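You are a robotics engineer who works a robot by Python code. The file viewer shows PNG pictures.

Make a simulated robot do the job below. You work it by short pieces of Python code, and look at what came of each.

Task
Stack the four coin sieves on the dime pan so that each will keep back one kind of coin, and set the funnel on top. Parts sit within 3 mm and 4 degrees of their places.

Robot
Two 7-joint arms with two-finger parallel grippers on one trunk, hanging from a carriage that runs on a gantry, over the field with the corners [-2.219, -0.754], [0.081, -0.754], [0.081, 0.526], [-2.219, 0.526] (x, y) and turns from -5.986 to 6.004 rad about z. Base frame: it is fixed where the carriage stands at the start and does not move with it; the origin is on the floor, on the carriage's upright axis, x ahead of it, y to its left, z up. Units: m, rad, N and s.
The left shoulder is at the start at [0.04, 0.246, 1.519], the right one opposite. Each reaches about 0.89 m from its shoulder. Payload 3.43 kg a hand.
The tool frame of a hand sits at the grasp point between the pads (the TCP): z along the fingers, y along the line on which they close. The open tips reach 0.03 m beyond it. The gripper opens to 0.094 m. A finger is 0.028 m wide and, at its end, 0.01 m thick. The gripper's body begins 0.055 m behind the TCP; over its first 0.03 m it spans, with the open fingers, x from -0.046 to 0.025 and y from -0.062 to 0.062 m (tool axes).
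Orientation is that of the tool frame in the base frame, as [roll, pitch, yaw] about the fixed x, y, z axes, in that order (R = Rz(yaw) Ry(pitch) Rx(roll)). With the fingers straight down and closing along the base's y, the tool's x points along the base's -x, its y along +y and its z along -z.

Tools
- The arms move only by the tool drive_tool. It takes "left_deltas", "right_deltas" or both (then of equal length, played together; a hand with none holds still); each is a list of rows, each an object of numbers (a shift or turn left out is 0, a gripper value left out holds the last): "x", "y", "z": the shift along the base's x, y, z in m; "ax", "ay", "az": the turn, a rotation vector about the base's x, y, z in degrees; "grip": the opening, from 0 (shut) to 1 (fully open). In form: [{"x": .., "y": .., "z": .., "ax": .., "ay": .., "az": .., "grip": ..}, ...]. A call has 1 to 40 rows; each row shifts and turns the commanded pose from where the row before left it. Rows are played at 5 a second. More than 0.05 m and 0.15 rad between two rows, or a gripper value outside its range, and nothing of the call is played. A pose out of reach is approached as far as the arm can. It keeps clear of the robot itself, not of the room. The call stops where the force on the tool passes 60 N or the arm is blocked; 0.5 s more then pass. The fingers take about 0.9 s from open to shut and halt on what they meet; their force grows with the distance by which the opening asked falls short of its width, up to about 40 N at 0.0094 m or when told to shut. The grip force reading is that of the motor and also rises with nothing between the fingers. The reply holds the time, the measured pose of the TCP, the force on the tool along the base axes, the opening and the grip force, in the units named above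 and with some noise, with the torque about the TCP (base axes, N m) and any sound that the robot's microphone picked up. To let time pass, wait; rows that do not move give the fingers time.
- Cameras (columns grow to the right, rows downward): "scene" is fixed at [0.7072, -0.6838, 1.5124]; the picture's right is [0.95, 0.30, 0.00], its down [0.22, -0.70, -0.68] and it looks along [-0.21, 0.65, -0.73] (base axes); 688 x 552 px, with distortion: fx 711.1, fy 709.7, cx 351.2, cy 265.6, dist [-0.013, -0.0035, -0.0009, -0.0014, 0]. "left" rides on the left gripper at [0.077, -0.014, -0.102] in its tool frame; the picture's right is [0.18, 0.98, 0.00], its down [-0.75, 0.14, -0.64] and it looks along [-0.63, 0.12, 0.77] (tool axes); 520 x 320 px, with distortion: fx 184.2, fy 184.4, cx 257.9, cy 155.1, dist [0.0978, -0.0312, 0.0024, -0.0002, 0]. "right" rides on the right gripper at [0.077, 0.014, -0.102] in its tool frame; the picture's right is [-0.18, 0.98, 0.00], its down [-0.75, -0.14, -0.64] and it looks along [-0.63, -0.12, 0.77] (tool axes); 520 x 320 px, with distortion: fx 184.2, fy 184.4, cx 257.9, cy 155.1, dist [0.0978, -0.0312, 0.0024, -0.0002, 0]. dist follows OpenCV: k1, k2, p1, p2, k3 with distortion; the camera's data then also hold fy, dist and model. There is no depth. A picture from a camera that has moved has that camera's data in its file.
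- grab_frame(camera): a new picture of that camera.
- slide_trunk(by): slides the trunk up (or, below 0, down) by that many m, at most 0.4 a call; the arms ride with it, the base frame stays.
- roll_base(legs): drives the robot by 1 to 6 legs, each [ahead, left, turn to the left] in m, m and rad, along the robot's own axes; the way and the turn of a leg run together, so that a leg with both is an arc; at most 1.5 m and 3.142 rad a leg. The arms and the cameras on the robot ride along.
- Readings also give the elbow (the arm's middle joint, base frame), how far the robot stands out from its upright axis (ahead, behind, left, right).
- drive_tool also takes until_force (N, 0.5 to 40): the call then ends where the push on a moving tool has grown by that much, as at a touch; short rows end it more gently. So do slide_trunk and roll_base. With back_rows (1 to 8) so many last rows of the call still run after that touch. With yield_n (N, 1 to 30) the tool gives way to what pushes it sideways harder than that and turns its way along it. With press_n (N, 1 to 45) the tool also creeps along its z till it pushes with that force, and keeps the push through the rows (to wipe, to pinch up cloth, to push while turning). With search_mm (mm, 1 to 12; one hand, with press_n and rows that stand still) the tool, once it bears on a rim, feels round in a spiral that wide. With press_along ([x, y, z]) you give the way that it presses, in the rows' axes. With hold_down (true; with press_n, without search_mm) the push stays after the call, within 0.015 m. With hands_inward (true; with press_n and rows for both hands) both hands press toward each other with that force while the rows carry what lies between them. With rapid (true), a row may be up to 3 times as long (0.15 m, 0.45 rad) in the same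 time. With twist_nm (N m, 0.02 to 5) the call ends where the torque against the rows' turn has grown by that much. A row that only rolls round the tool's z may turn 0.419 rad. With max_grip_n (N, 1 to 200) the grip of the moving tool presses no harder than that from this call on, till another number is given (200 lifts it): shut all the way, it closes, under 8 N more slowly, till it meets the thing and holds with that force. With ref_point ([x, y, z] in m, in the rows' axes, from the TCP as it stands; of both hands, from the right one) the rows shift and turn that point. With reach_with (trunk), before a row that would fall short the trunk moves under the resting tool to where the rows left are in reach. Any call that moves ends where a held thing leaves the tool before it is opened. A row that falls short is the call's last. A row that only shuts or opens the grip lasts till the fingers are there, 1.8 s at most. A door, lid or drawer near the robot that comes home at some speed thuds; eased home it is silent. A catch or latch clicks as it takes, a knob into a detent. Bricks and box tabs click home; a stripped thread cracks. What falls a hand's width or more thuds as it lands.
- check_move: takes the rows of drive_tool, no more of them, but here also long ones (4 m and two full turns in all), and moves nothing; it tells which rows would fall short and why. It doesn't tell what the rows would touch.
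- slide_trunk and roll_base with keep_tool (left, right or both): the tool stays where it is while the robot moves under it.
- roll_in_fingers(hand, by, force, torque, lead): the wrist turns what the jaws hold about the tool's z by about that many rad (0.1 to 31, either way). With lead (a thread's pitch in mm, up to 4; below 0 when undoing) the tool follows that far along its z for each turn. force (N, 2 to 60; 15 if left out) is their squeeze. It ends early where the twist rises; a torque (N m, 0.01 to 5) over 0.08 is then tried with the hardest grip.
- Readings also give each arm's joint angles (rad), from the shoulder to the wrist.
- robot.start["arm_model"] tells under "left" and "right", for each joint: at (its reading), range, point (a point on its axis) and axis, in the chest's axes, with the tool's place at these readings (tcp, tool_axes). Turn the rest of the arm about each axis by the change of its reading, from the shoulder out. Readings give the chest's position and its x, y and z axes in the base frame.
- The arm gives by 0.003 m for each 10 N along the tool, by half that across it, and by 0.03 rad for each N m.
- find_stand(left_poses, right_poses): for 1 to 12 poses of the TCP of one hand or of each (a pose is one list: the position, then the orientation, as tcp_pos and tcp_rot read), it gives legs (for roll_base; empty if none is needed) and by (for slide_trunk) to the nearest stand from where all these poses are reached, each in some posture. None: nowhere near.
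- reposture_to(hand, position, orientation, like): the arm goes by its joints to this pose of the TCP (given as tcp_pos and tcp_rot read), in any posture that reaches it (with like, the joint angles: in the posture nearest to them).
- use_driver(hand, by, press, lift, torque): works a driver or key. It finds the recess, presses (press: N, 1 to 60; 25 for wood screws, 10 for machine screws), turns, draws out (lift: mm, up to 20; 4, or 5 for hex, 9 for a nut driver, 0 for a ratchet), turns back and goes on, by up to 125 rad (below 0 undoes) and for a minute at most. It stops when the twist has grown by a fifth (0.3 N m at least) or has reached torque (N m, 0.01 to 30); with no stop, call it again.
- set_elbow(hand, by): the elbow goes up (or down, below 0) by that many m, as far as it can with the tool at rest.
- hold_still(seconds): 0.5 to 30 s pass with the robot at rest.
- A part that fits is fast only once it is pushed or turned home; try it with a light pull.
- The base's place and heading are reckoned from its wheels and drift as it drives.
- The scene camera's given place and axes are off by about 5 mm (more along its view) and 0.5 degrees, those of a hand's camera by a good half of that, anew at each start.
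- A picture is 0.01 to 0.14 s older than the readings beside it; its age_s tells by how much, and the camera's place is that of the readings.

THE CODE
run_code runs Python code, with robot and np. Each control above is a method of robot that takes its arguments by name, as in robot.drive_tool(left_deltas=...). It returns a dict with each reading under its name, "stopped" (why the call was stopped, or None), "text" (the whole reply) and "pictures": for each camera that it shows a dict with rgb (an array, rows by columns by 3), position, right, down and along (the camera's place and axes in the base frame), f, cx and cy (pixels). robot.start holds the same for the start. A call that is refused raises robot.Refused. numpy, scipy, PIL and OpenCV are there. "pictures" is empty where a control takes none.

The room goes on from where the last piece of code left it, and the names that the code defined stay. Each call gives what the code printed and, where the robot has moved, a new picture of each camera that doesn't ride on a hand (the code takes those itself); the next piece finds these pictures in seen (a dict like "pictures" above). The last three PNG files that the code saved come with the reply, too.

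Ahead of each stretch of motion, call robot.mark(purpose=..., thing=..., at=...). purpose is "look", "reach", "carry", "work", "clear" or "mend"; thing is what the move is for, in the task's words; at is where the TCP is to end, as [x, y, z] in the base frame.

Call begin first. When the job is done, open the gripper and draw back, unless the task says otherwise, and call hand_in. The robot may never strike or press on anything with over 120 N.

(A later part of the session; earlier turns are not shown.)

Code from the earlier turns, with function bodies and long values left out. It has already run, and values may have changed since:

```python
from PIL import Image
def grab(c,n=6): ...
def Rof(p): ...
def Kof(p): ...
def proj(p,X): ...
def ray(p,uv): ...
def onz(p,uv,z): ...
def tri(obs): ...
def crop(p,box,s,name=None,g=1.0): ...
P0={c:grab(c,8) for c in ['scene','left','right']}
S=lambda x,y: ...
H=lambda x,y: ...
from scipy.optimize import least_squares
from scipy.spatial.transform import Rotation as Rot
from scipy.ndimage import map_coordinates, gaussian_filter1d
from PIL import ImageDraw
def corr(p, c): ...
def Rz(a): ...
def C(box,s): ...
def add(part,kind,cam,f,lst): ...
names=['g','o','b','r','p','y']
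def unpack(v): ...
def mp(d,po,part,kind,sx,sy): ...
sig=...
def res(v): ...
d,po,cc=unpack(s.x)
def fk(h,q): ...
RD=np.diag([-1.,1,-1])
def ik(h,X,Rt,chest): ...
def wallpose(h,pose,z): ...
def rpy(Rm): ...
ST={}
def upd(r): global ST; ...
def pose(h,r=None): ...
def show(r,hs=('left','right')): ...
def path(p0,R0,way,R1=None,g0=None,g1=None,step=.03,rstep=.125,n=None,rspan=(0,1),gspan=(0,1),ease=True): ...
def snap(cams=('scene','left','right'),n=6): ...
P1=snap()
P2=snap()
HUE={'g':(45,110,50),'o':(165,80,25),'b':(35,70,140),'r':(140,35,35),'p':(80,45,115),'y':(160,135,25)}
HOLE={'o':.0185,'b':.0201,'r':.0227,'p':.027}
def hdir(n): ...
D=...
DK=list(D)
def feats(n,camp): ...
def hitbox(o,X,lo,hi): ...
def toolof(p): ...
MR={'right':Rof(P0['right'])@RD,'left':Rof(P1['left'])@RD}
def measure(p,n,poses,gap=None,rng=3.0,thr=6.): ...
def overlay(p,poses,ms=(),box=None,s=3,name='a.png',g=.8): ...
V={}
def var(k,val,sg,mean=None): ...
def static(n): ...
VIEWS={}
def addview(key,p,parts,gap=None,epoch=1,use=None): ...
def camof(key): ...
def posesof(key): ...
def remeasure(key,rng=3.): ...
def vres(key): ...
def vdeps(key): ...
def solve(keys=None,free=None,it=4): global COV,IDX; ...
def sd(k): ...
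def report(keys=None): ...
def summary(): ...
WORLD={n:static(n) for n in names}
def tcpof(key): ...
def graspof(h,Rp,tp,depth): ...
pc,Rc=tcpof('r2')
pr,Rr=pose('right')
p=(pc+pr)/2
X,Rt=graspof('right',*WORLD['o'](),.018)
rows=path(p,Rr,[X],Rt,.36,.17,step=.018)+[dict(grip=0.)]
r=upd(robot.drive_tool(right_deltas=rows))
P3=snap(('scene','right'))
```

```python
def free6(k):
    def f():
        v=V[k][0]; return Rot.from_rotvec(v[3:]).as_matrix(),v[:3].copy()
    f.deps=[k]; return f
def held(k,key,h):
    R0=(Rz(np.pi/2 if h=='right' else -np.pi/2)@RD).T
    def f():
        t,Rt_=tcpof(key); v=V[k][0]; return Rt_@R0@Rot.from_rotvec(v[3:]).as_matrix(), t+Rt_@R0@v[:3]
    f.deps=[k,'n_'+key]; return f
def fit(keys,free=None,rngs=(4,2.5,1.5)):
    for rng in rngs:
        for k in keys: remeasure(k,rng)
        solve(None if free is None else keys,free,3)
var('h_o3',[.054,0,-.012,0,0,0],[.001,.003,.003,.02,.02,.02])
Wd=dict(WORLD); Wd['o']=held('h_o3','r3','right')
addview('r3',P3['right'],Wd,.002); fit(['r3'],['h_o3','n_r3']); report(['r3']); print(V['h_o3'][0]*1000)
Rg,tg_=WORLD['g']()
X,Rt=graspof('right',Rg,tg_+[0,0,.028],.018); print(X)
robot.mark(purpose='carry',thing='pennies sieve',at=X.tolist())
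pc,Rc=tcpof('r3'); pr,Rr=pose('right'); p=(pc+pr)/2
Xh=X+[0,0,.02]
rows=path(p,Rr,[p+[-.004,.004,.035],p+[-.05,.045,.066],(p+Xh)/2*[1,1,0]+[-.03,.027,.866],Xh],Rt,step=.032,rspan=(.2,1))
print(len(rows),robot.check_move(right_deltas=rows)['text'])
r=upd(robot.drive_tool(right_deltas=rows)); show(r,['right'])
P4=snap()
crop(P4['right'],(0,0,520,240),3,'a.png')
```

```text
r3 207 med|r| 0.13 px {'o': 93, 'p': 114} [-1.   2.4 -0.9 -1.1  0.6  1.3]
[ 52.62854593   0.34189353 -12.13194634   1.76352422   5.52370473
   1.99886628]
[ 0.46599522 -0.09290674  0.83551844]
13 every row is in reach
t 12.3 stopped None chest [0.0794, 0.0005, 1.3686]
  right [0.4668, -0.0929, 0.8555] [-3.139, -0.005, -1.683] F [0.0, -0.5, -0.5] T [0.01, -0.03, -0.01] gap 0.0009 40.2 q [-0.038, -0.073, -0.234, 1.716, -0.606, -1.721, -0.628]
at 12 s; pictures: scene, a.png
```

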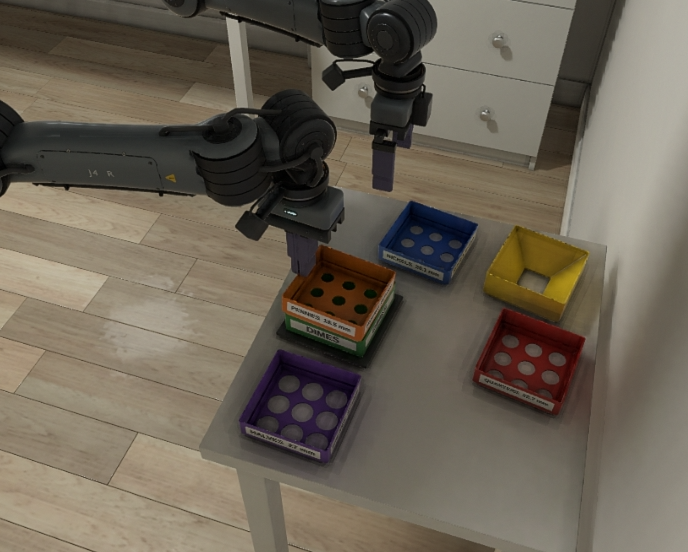

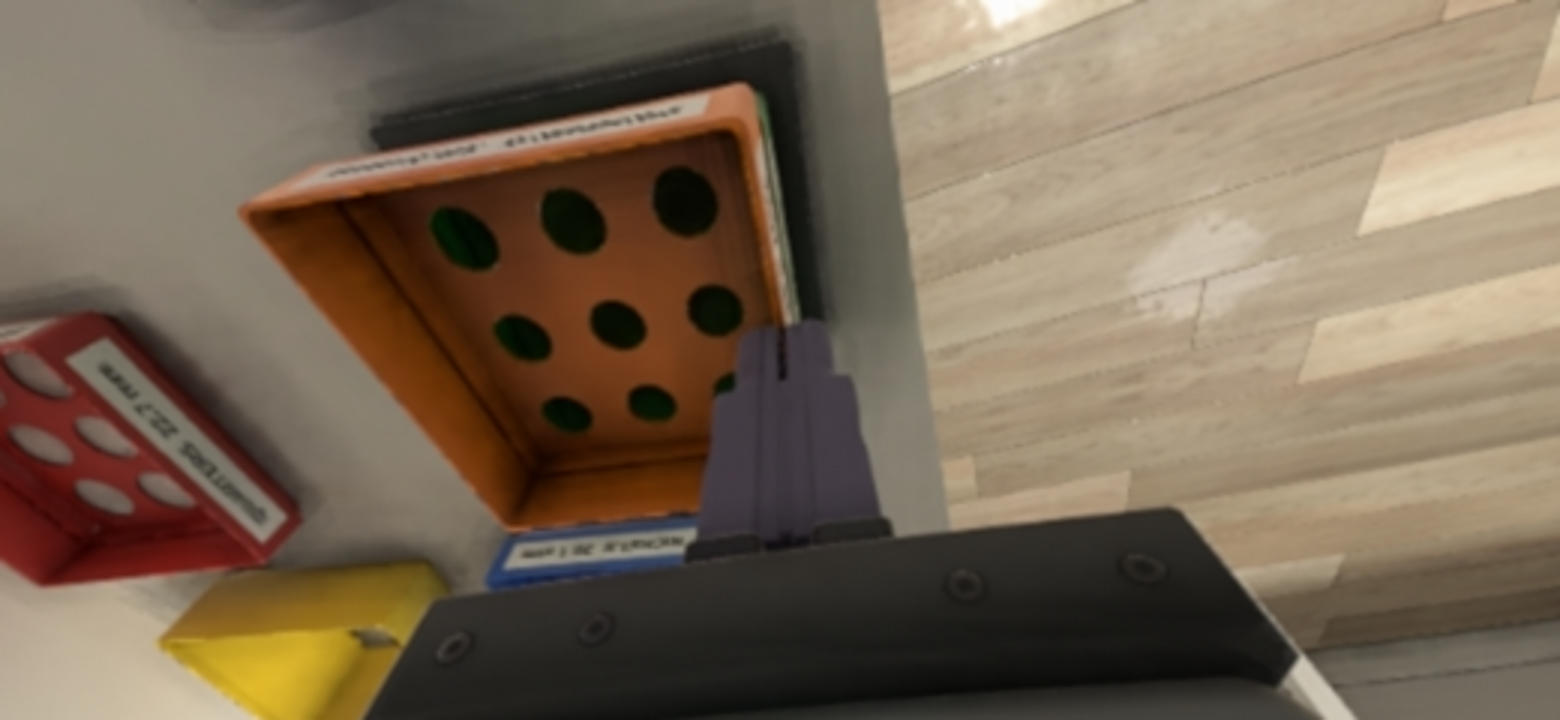

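```python
var('h_o4',V['h_o3'][0],[.005,.015,.015,.15,.15,.1])
Wd=dict(WORLD); Wd['o']=held('h_o4','r4','right')
addview('r4',P4['right'],Wd,.002); addview('s4',P4['scene'],Wd)
# start from hand-picked hole centres and corners
pp=[((-1,-1,'h'),H(686,202)),((0,-1,'h'),H(574,221)),((1,-1,'h'),H(464,238)),((-1,0,'h'),H(715,310)),((0,0,'h'),H(618,325)),((1,0,'h'),H(523,338)),((0,1,'h'),H(652,403)),((1,1,'h'),H(567,413)),((1,-1,'t'),H(237,208)),((1,1,'t'),H(508,533))]
def f(v):
    V['h_o4'][0][:]=v; Rp,tp=Wd['o'](); cam=camof('r4')
    return np.concatenate([proj(cam,tp+Rp@(np.array([i*D['pitch'],j*D['pitch'],-D['Hf']]) if k=='h' else np.array([i*.055,j*.055,0])))[0]-uv for (i,j,k),uv in pp])
s=least_squares(f,V['h_o4'][0].copy(),x_scale=.001); f(s.x); print(s.x*1000,s.fun.round(1))
fit(['r4','s4'],['h_o4','n_r4']); report(['r4','s4']); print(V['h_o4'][0]*1000)
overlay(camof('r4'),posesof('r4'),VIEWS['r4']['ms'],(0,0,330,240),5,'a.png')
overlay(camof('s4'),posesof('s4'),VIEWS['s4']['ms'],(260,220,420,380),9,'b.png')
crop(P4['scene'],(260,220,420,380),9,'c.png',.7)
```

```text
[ 51.71260851  -4.33041816 -30.25697006 -73.58780727   1.03743755
 -13.56413917] [-0.   0.   0.1  0.2  0.4  0.6  0.1 -0.4  0.1 -0.3  0.   0.2 -0.2 -0.2
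 -0.1  0.5 -0.4 -0.2 -0.  -0.6]
r4 244 med|r| 0.27 px {'o': 102, 'b': 17, 'r': 103, 'y': 22} [-2.   0.7 -1.2 -1.  -1.9 -0.1]
s4 666 med|r| 0.12 px {'g': 10, 'o': 139, 'b': 144, 'r': 170, 'p': 117, 'y': 86} 
[ 53.17405074  -4.25429524 -29.40708236 -66.7405558   35.99068785
  -3.93985759]
at 12 s; pictures: a.png, b.png, c.png
```

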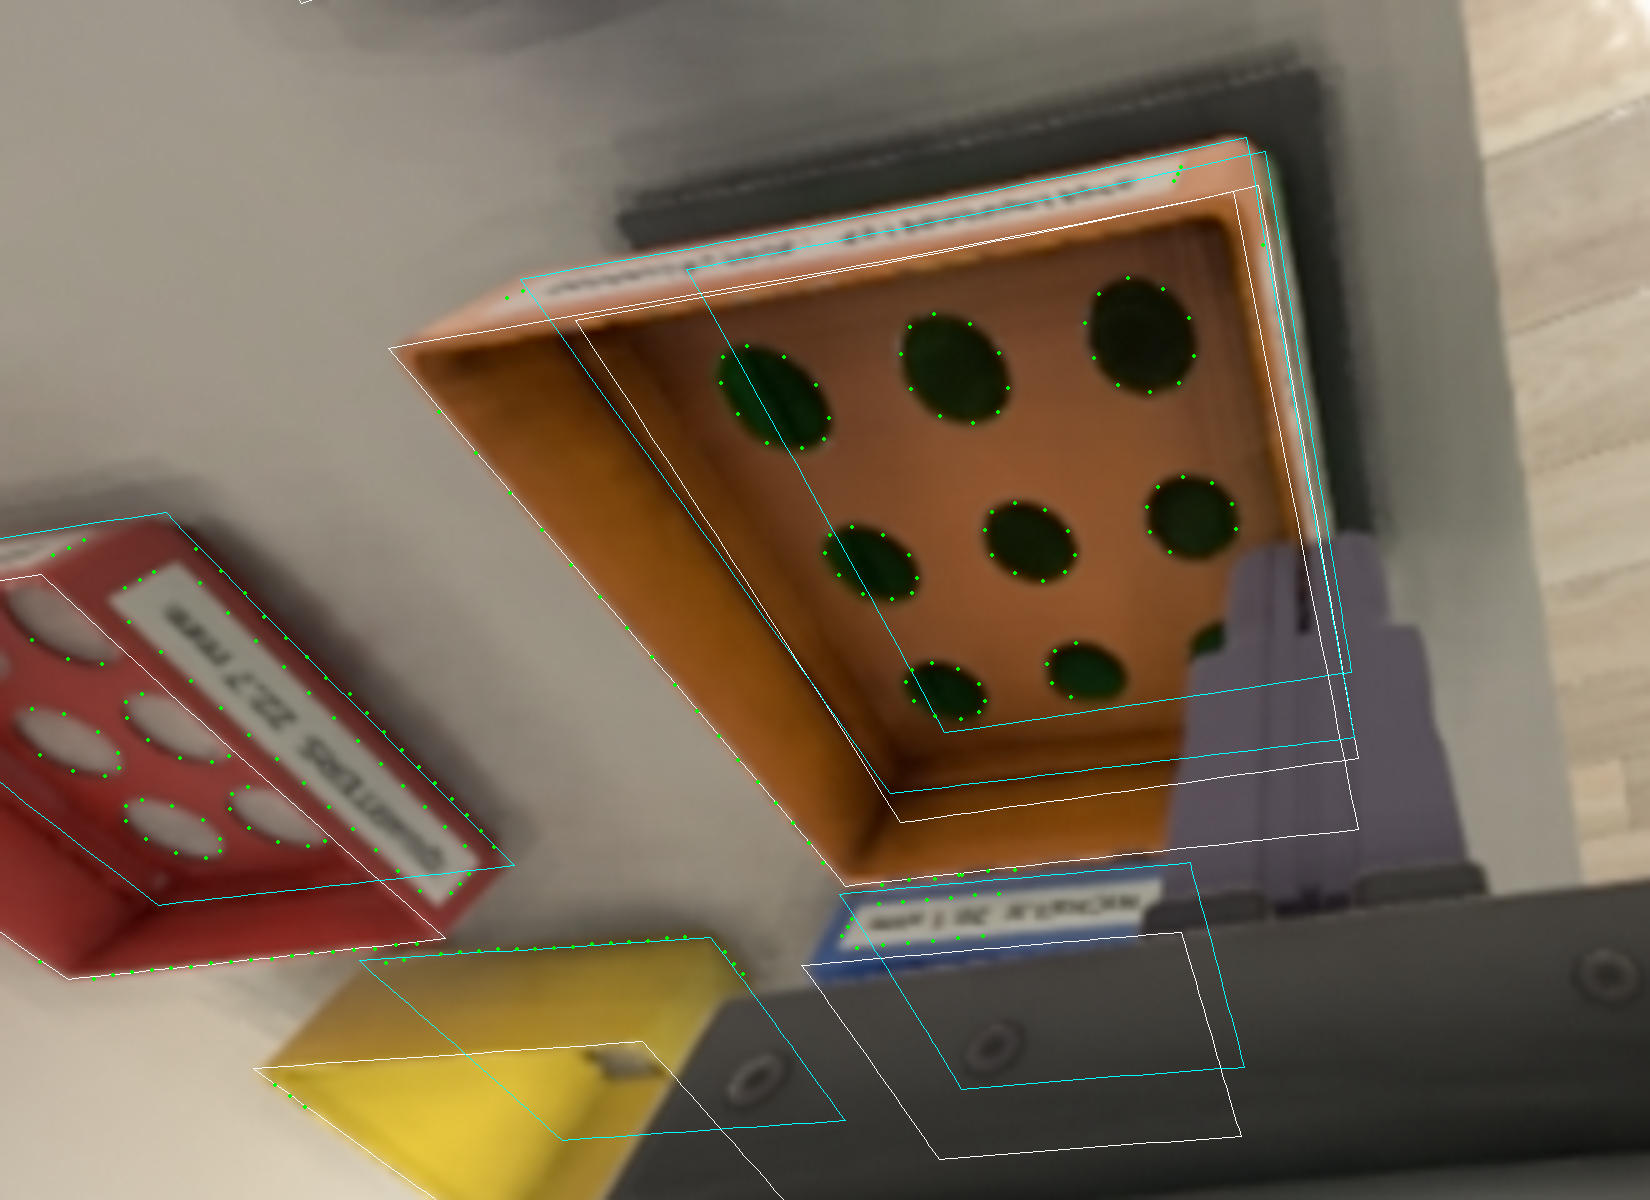

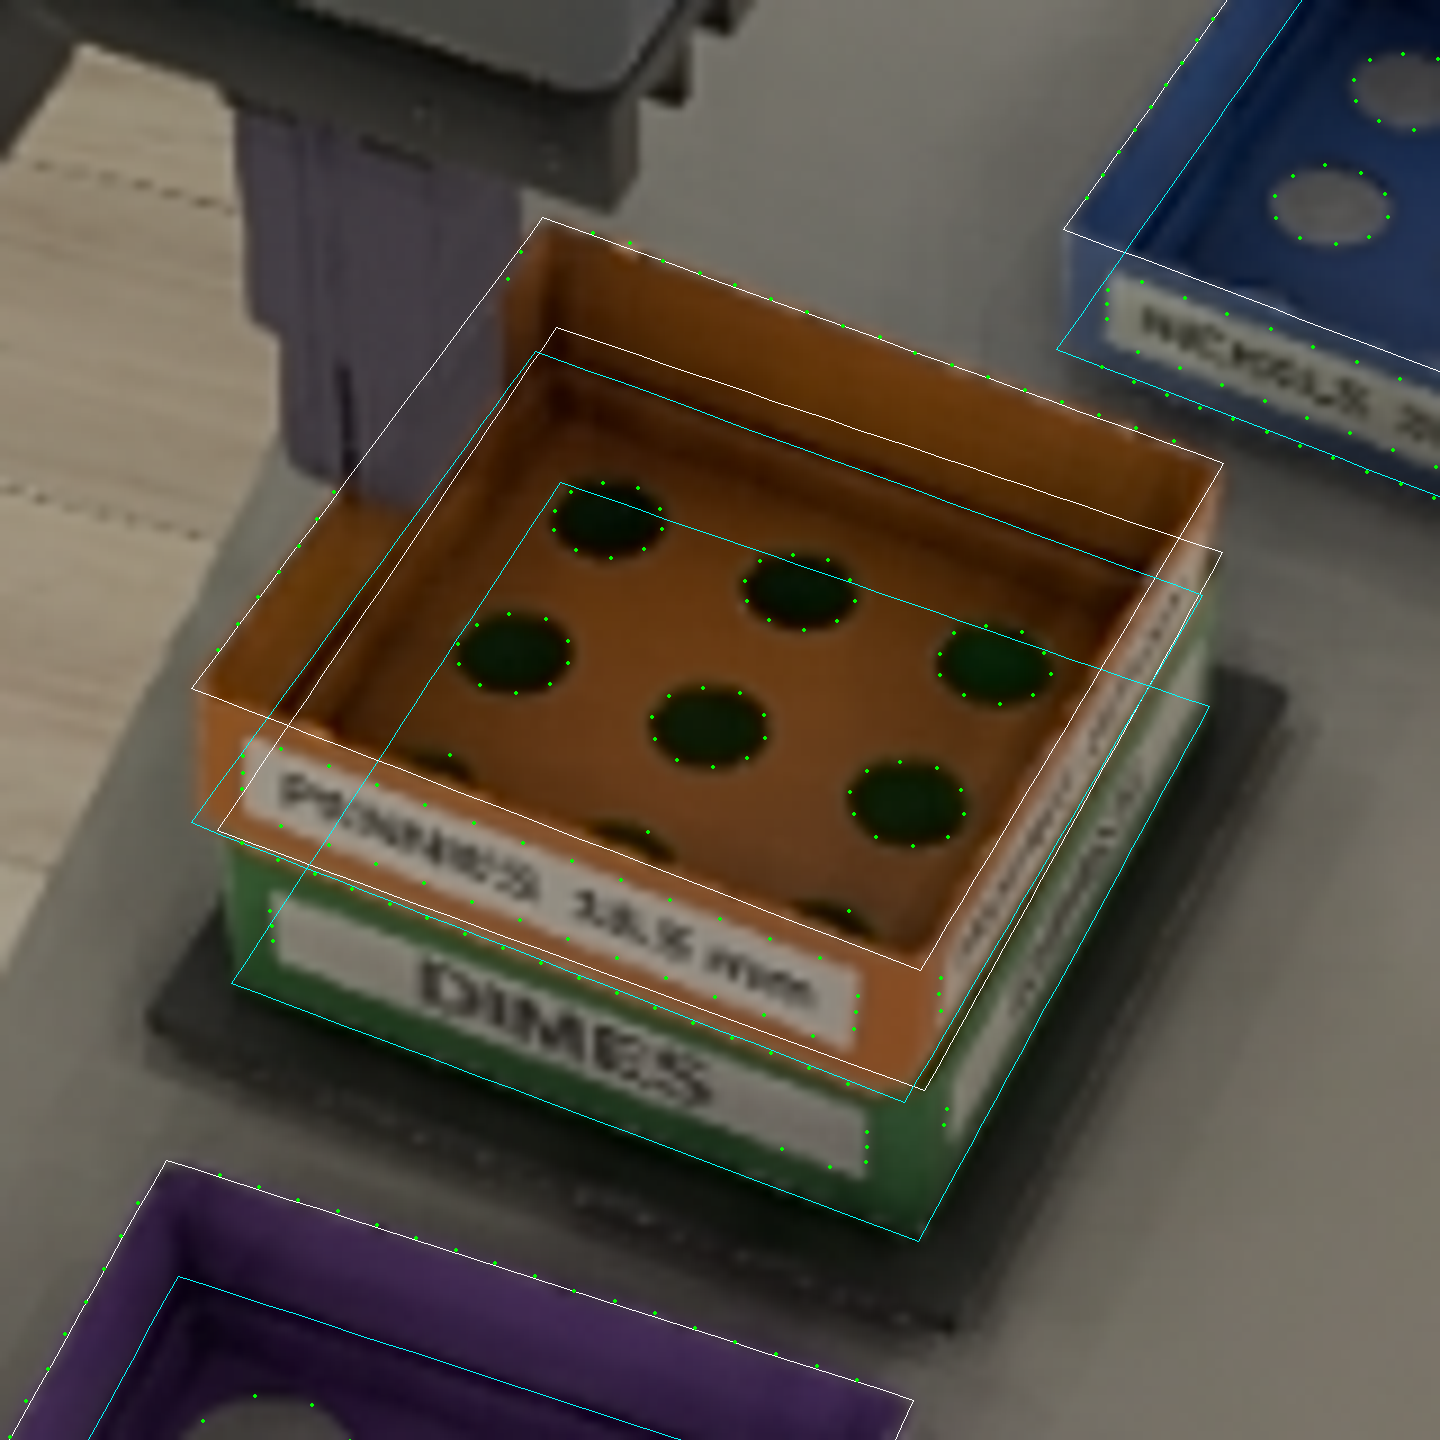

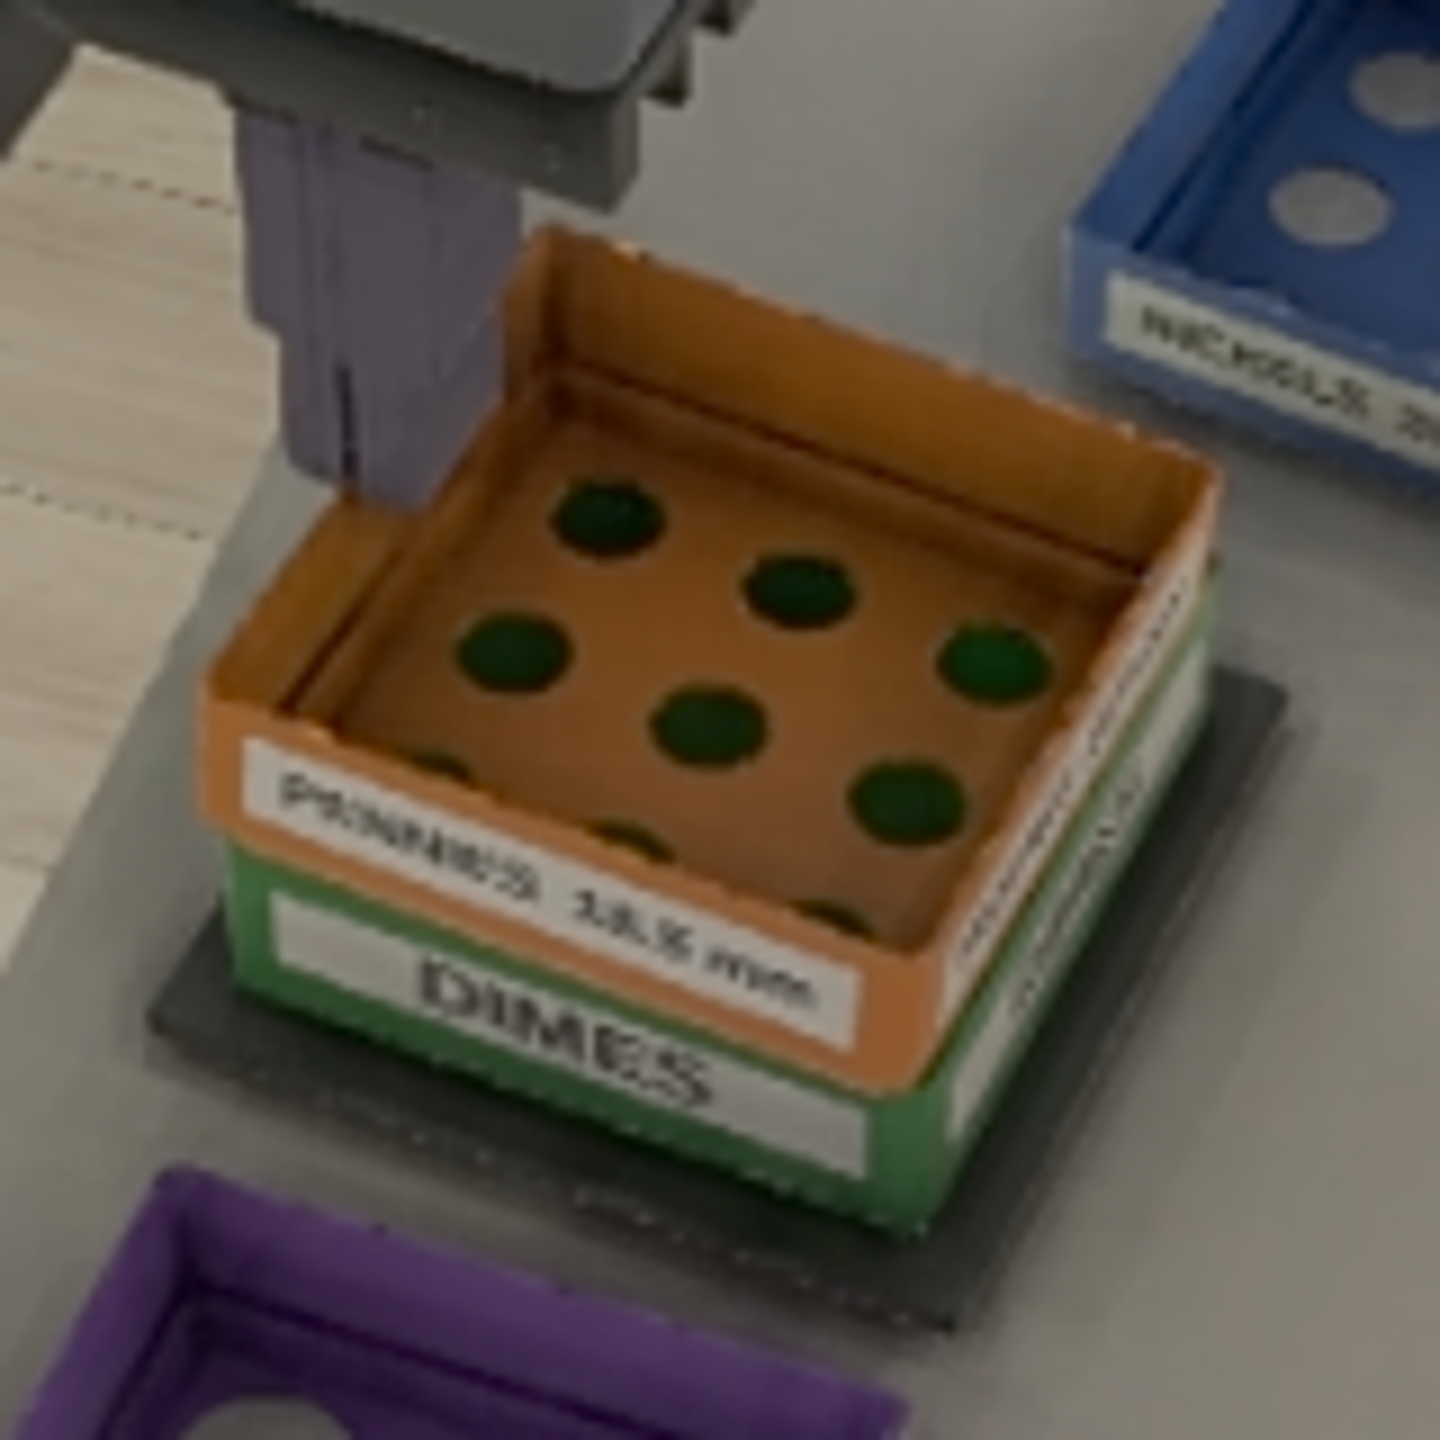

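```python
a=crop(P3['right'],(220,85,310,190),9,None,.6); b=crop(P4['right'],(220,85,310,190),9,None,.6)
im=Image.new('RGB',(a.width*2,a.height)); im.paste(a,(0,0)); im.paste(b,(a.width,0)); im.save('a.png')
# finger outline on the open-hand picture
def drawtool(key,segs,box,s,name):
    p=camof(key); t,Rt_=tcpof(key); im=crop(p,box,s,None,.6); dr=ImageDraw.Draw(im)
    for sg in segs:
        uv=proj(p,np.array(sg)@Rt_.T+t); dr.line([((u-box[0]+.5)*s-.5,(v-box[1]+.5)*s-.5) for u,v in uv],fill=(0,255,0))
    im.save(name)
segs=[]
for y in(-.047,.047):
    segs.append([[.014,y,-.05],[.014,y,.03],[-.014,y,.03],[-.014,y,-.05]])
    for z in (0,.01,.02): segs.append([[.014,y,z],[-.014,y,z]])
drawtool('r1',segs,(130,85,410,205),6,'b.png')
crop(P1['scene'],(360,110,425,200),14,'c.png',.6)
print(ST['text'])
```

```text
time_s: 12.3
left_tcp_pos: [0.5281, 0.1169, 0.8801]
left_tcp_rot: [-3.14, 0.001, 3.141]
left_contact_force: [0.0, 0.0, 0.4]
left_wrist_torque: [0.0, -0.02, 0.01]
left_finger_gap: 0.0943
left_finger_force: 0.0
left_joint angles: [0.101, -0.031, -0.304, 1.648, 0.0, -1.754, 0.305]
left_elbow: [0.183, 0.2272, 1.0373]
right_tcp_pos: [0.4668, -0.0929, 0.8555]
right_tcp_rot: [-3.139, -0.005, -1.683]
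right_contact_force: [0.0, -0.5, -0.5]
right_wrist_torque: [0.01, -0.03, -0.01]
right_finger_gap: 0.0009
right_finger_force: 40.2
right_joint angles: [-0.038, -0.073, -0.234, 1.716, -0.606, -1.721, -0.628]
right_elbow: [0.1365, -0.2121, 1.033]
right joints allow a turn about the tool's z of: [4.887, -1.396]
trunk travel left (down, up): [-0.602, 0.179]
robot x, y, heading: [0.0795, -0.0004, -0.001]
stands out: [0.496, 0.094, 0.305, 0.308]
chest position: [0.0794, 0.0005, 1.3686]
chest axes: [[1.0, 0.0, 0.0], [0.0, 1.0, 0.0], [0.0, 0.0, 1.0]]
at 12 s; pictures: a.png, b.png, c.png
```

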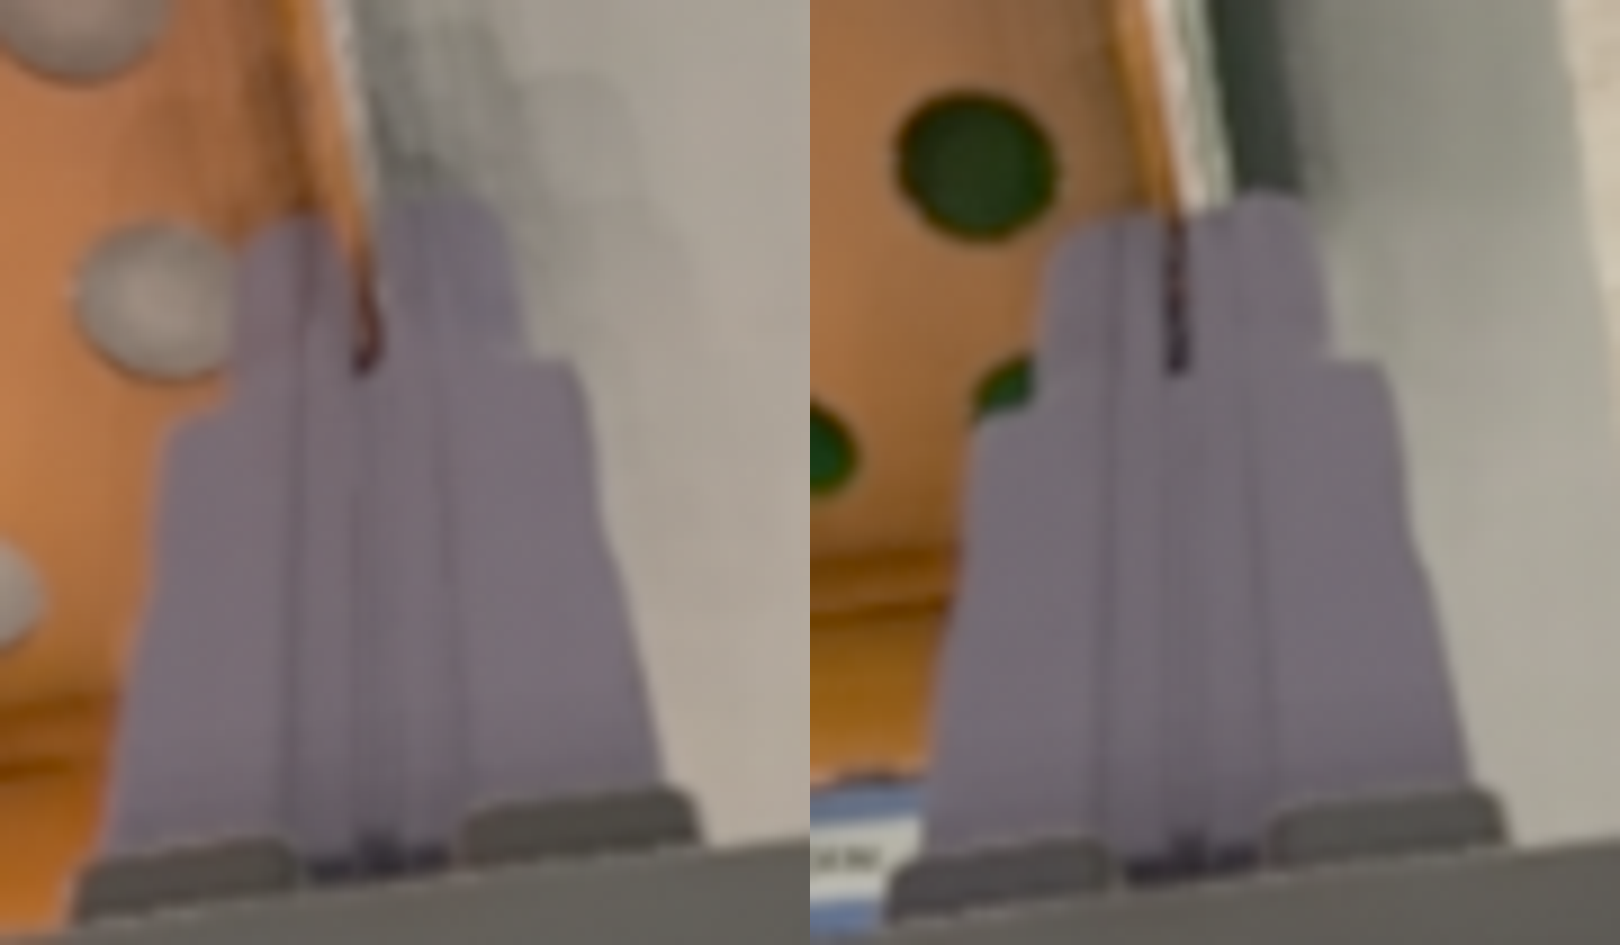

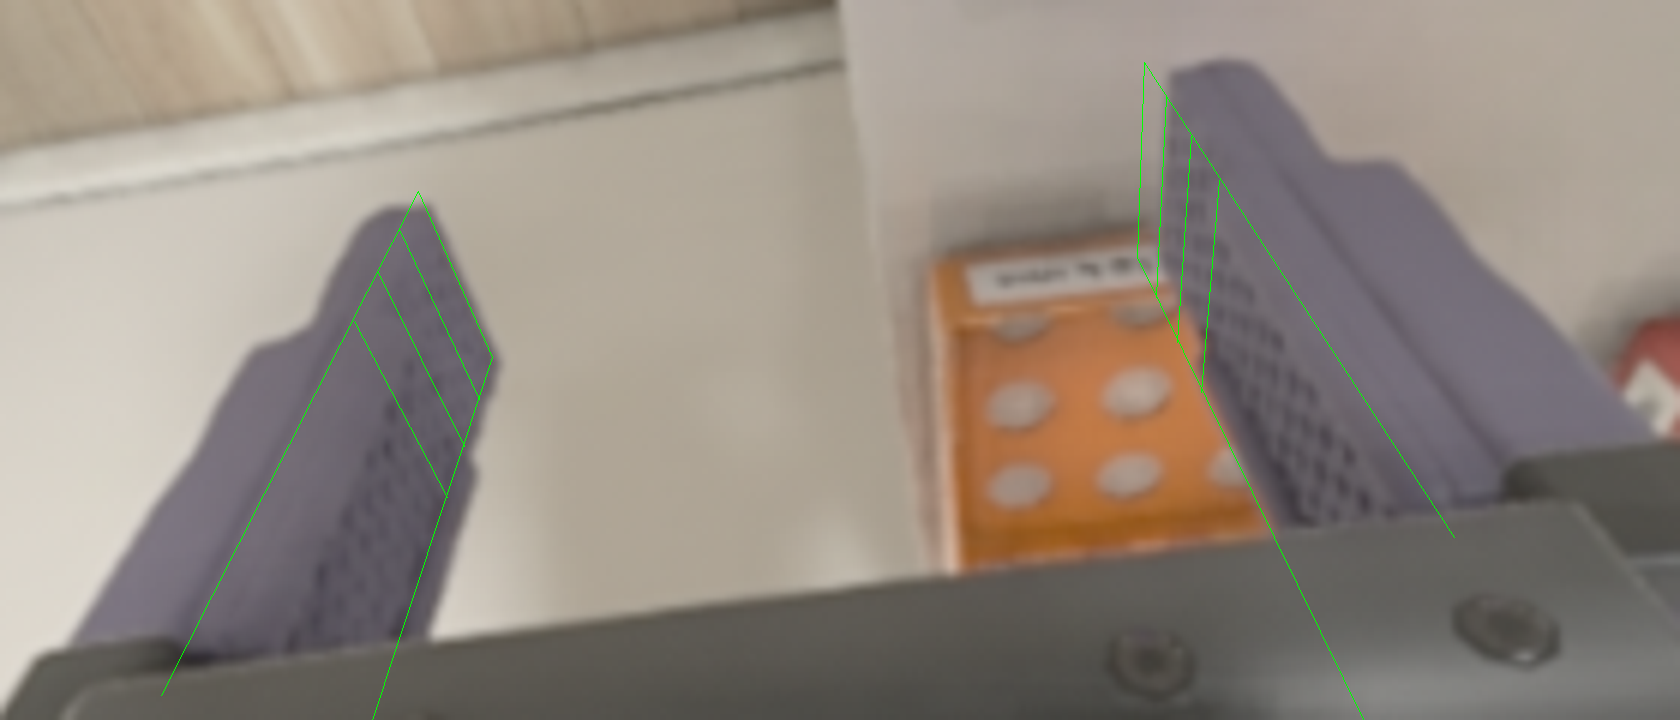

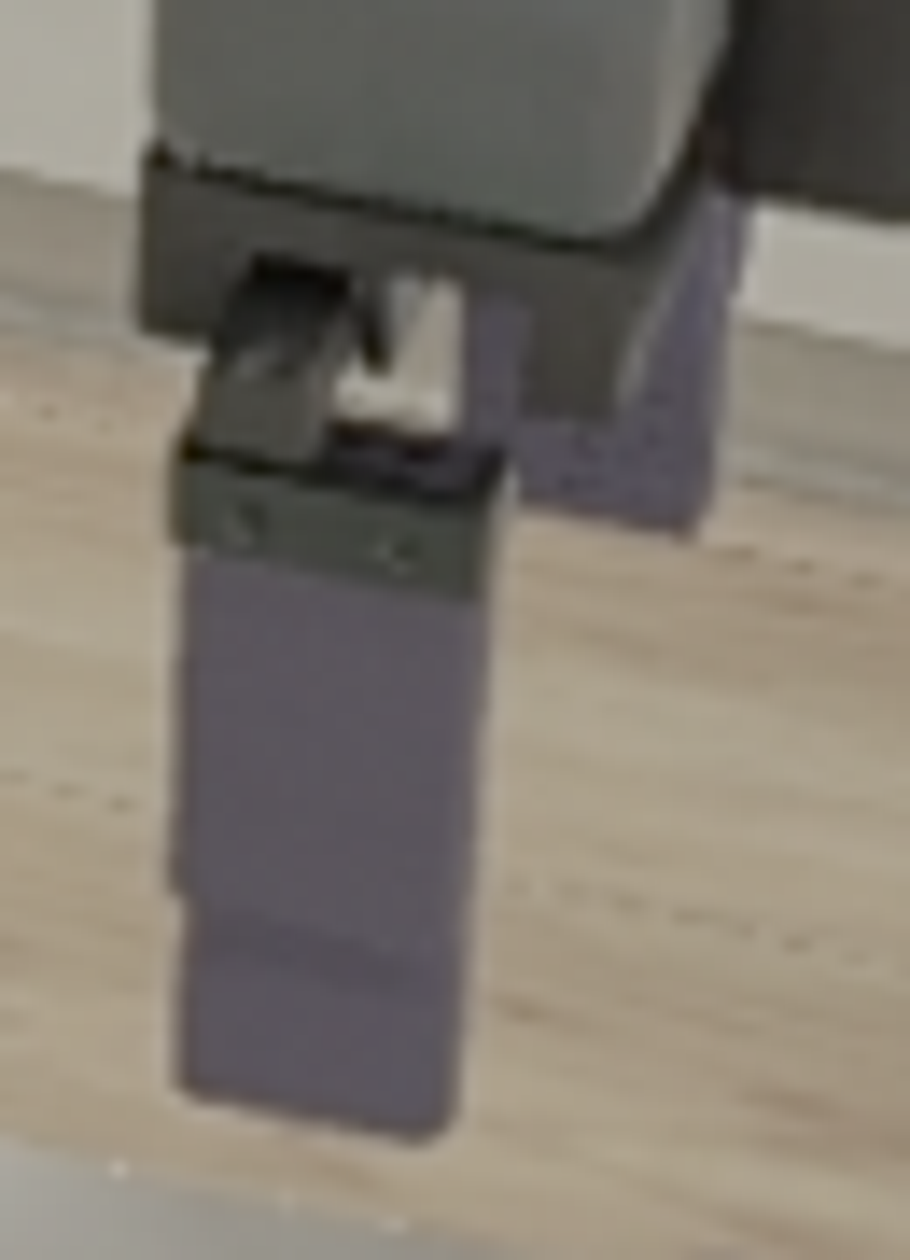

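```python
V['h_o3'][1][0]=.0538; V['h_o3'][2][0]=.0004
var('s_g4',V['s_g'][0],[.005,.005,.05])
def static2(k,n):
    def f():
        x,y,a=V[k][0]; return Rz(a),np.array([x,y,D[{'g':'zg','y':'zy'}.get(n,'zs')]])
    f.deps=[k]; return f
for k in('r4','s4'): VIEWS[k]['parts']['g']=static2('s_g4','g')
fit(list(VIEWS),None,(2.5,1.5)); report(); summary()
print('pan now',V['s_g4'][0],V['s_g'][0])
print('h3',V['h_o3'][0]*1000); print('h4',V['h_o4'][0]*1000)
def rel(fa,fb):
    Ra,ta=fa(); Rb,tb=fb(); return (Rb.T@(ta-tb)*1000).round(2),np.degrees(Rot.from_matrix(Rb.T@Ra).as_rotvec()).round(2)
print('orange in pan frame',rel(VIEWS['s4']['parts']['o'],WORLD['g']))
r=upd(robot.hold_still(seconds=1.5)); show(r)
P5=snap(('scene','right'))
print(np.abs(P5['right']['rgb']-P4['right']['rgb'])[30:170,80:260].mean())
a=crop(P4['right'],(70,15,300,190),4,None,.6); b=crop(P5['right'],(70,15,300,190),4,None,.6)
im=Image.new('RGB',(a.width*2,a.height)); im.paste(a,(0,0)); im.paste(b,(a.width,0)); im.save('a.png')
```

```text
s0 707 med|r| 0.11 px {'g': 54, 'o': 138, 'b': 144, 'r': 170, 'p': 116, 'y': 85} 
l0 354 med|r| 0.13 px {'g': 28, 'o': 65, 'b': 109, 'p': 117, 'y': 35} [ 0.  -0.6  0.3  0.4 -1.   0.8]
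r0 409 med|r| 0.12 px {'g': 30, 'o': 81, 'b': 113, 'p': 124, 'y': 61} [ 0.3 -0.7  0.9  0.4 -0.  -0.7]
l1 166 med|r| 0.10 px {'g': 56, 'o': 24, 'b': 86} [-0.3  0.5 -0.3  0.1  1.1 -0.4]
r1 154 med|r| 0.11 px {'g': 11, 'o': 48, 'r': 34, 'p': 57, 'y': 4} [-0.3 -0.3 -0.1 -0.6 -0.6 -0.2]
r2 266 med|r| 0.12 px {'g': 45, 'o': 99, 'r': 5, 'p': 117} [ 0.8 -0.3  0.4  0.6  0.6  0.4]
r3 207 med|r| 0.12 px {'o': 93, 'p': 114} [-0.2  1.5 -0.7 -0.6  0.8  0.9]
r4 242 med|r| 0.25 px {'o': 101, 'b': 16, 'r': 103, 'y': 22} [-0.8 -0.  -0.7 -0.5 -1.  -0.2]
s4 668 med|r| 0.12 px {'g': 12, 'o': 139, 'b': 144, 'r': 170, 'p': 117, 'y': 86} 
{'W': np.float64(110.6), 'Hw': np.float64(27.6), 'Hf': np.float64(31.8), 'tf': np.float64(0.5), 'pitch': np.float64(31.7), 'Ll': np.float64(47.2), 'Lt': np.float64(4.8), 'Lb': np.float64(21.8), 'Hg': np.float64(35.4), 'Lgt': np.float64(8.7), 'Lgb': np.float64(26.5), 'Hy': np.float64(38.4), 'Ty': np.float64(20.2), 'Hty': np.float64(40.0), 'zs': np.float64(785.2), 'zg': np.float64(794.9), 'zy': np.float64(797.1)}
sd z [1.33813768 1.34252137 1.36183582]
g [ 0.5192 -0.0995] -6.72 [0.6 0.6 2.9]
o [ 0.715  -0.2721] -2.48 [0.6 0.7 2.6]
b [0.601 0.061] -10.26 [0.8 0.8 2.7]
r [ 0.772  -0.1057] -9.08 [0.6 0.8 2.5]
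p [ 0.5213 -0.2563] -3.13 [0.5 0.6 2.2]
y [0.7594 0.0429] -12.38 [0.8 0.9 3.8]
scene [2.8 1.9 7.4] [ 0.15  0.51 -0.48]
left [-2.1 -0.9  0.2] [0.22 0.04 0.16]
right [-2.6  1.7 -1.3] [-0.26 -0.13  0.05]
base0 [-0.24201011  0.44372298 -0.1957448 ] bias [0.19152964 0.14257574 0.14976944]
pan now [ 0.51841338 -0.0994843  -0.10787759] [ 0.51923403 -0.09949791 -0.11736526]
h3 [ 53.71247141  -0.12527606 -11.60029028   1.80424104   3.74460653
   1.44570677]
h4 [ 54.29977501  -4.63960628 -28.86104219 -67.11774155  36.2270936
  -3.97748196]
orange in pan frame (array([ 0.87, -5.12, 31.2 ]), array([-4.13,  1.89, -0.01]))
t 13.9 stopped None chest [0.0794, 0.0005, 1.3685]
  left [0.5281, 0.1169, 0.8801] [-3.14, 0.001, 3.141] F [1.0, -0.7, -0.1] T [0.03, 0.01, 0.05] gap 0.0943 0.0 q [0.101, -0.031, -0.304, 1.648, 0.0, -1.752, 0.305]
  right [0.4671, -0.093, 0.8555] [-3.141, -0.005, -1.683] F [-0.3, -0.3, -0.2] T [-0.01, 0.0, 0.02] gap 0.0009 40.0 q [-0.038, -0.075, -0.232, 1.714, -0.606, -1.721, -0.63]
1.6259369
at 14 s; pictures: scene, a.png
```

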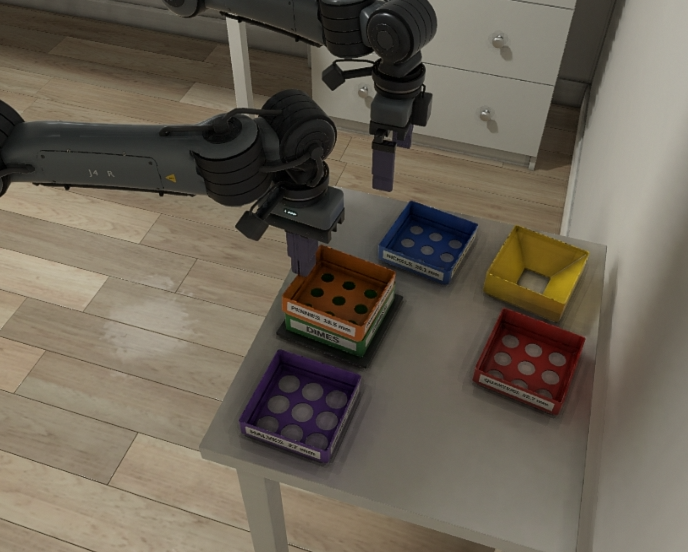

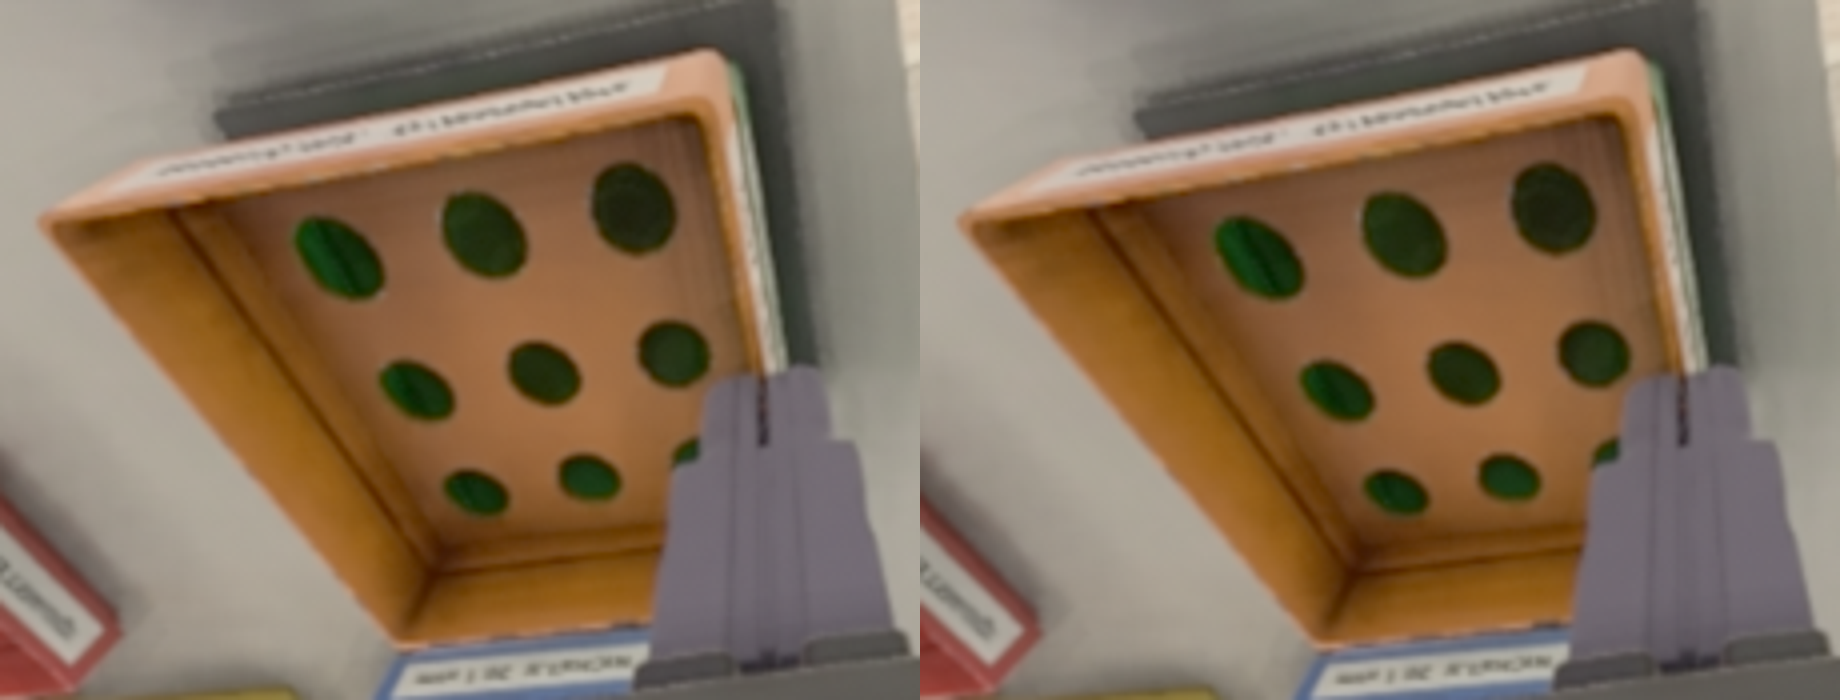

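```python
Rs,ts=VIEWS['s4']['parts']['o'](); Rg,tg_=WORLD['g'](); pc,Rc=tcpof('r4')
foot=ts+Rs@[0,0,-.031]; off=Rg.T@(foot-tg_); print('foot offset',off*1000)
d1=Rg@np.array([-off[0]*.5,-off[1],0.0005])
# level about the low (+y) bottom edge
piv=ts+Rs@[0,.055,-.0276]+d1; rv=Rg@np.array([np.radians(4.0),0,0]); Rl=Rot.from_rotvec(rv).as_matrix()
p1=pc+d1; p2=piv+Rl@(p1-piv); print(d1*1000,(p2-p1)*1000)
robot.mark(purpose='mend',thing='pennies sieve',at=p2.tolist())
rows=path(pc,Rc,[p1],n=2)+path(p1,Rc,[p2],Rl@Rc,n=3)
r=upd(robot.drive_tool(right_deltas=rows,until_force=8)); show(r,['right'])
P6=snap(('scene','right'))
var('h_o6',V['h_o4'][0],[.005,.015,.015,.15,.15,.1])
Wd=dict(WORLD); Wd['o']=held('h_o6','r6','right')
addview('r6',P6['right'],Wd,.002); addview('s6',P6['scene'],Wd)
fit(['r6','s6'],['h_o6','n_r6'],(5,4,2.5,1.5)); report(['r6','s6']); print(V['h_o6'][0]*1000, rel(Wd['o'],WORLD['g']))
overlay(camof('r6'),posesof('r6'),VIEWS['r6']['ms'],(0,0,330,240),4,'a.png')
crop(P6['scene'],(260,220,420,380),8,'c.png',.7)
```

```text
foot offset [-0.15061976 -7.3466472   0.29408566]
[0.93505479 7.28728819 0.5       ] [-0.47747511 -4.04958642 -3.51648174]
t 15.3 stopped None chest [0.0794, 0.0005, 1.3685]
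  right [0.4659, -0.0911, 0.8526] [-3.139, 0.068, -1.688] F [-0.7, 0.1, 0.5] T [-0.03, -0.02, -0.01] gap 0.0009 40.1 q [-0.066, -0.117, -0.166, 1.721, -0.62, -1.672, -0.681]
r6 231 med|r| 0.24 px {'o': 100, 'b': 16, 'r': 91, 'y': 24} [ 0.  -0.7 -0.4  0.4 -0.6  0.5]
s6 683 med|r| 0.12 px {'g': 20, 'o': 150, 'b': 140, 'r': 170, 'p': 117, 'y': 86} 
[ 54.34504933  -4.49142956 -29.38282191 -70.04502     38.45726565
  -4.64619792] (array([ 0.61,  0.18, 27.51]), array([ 0.01,  2.07, -0.32]))
at 15 s; pictures: scene, a.png, c.png
```

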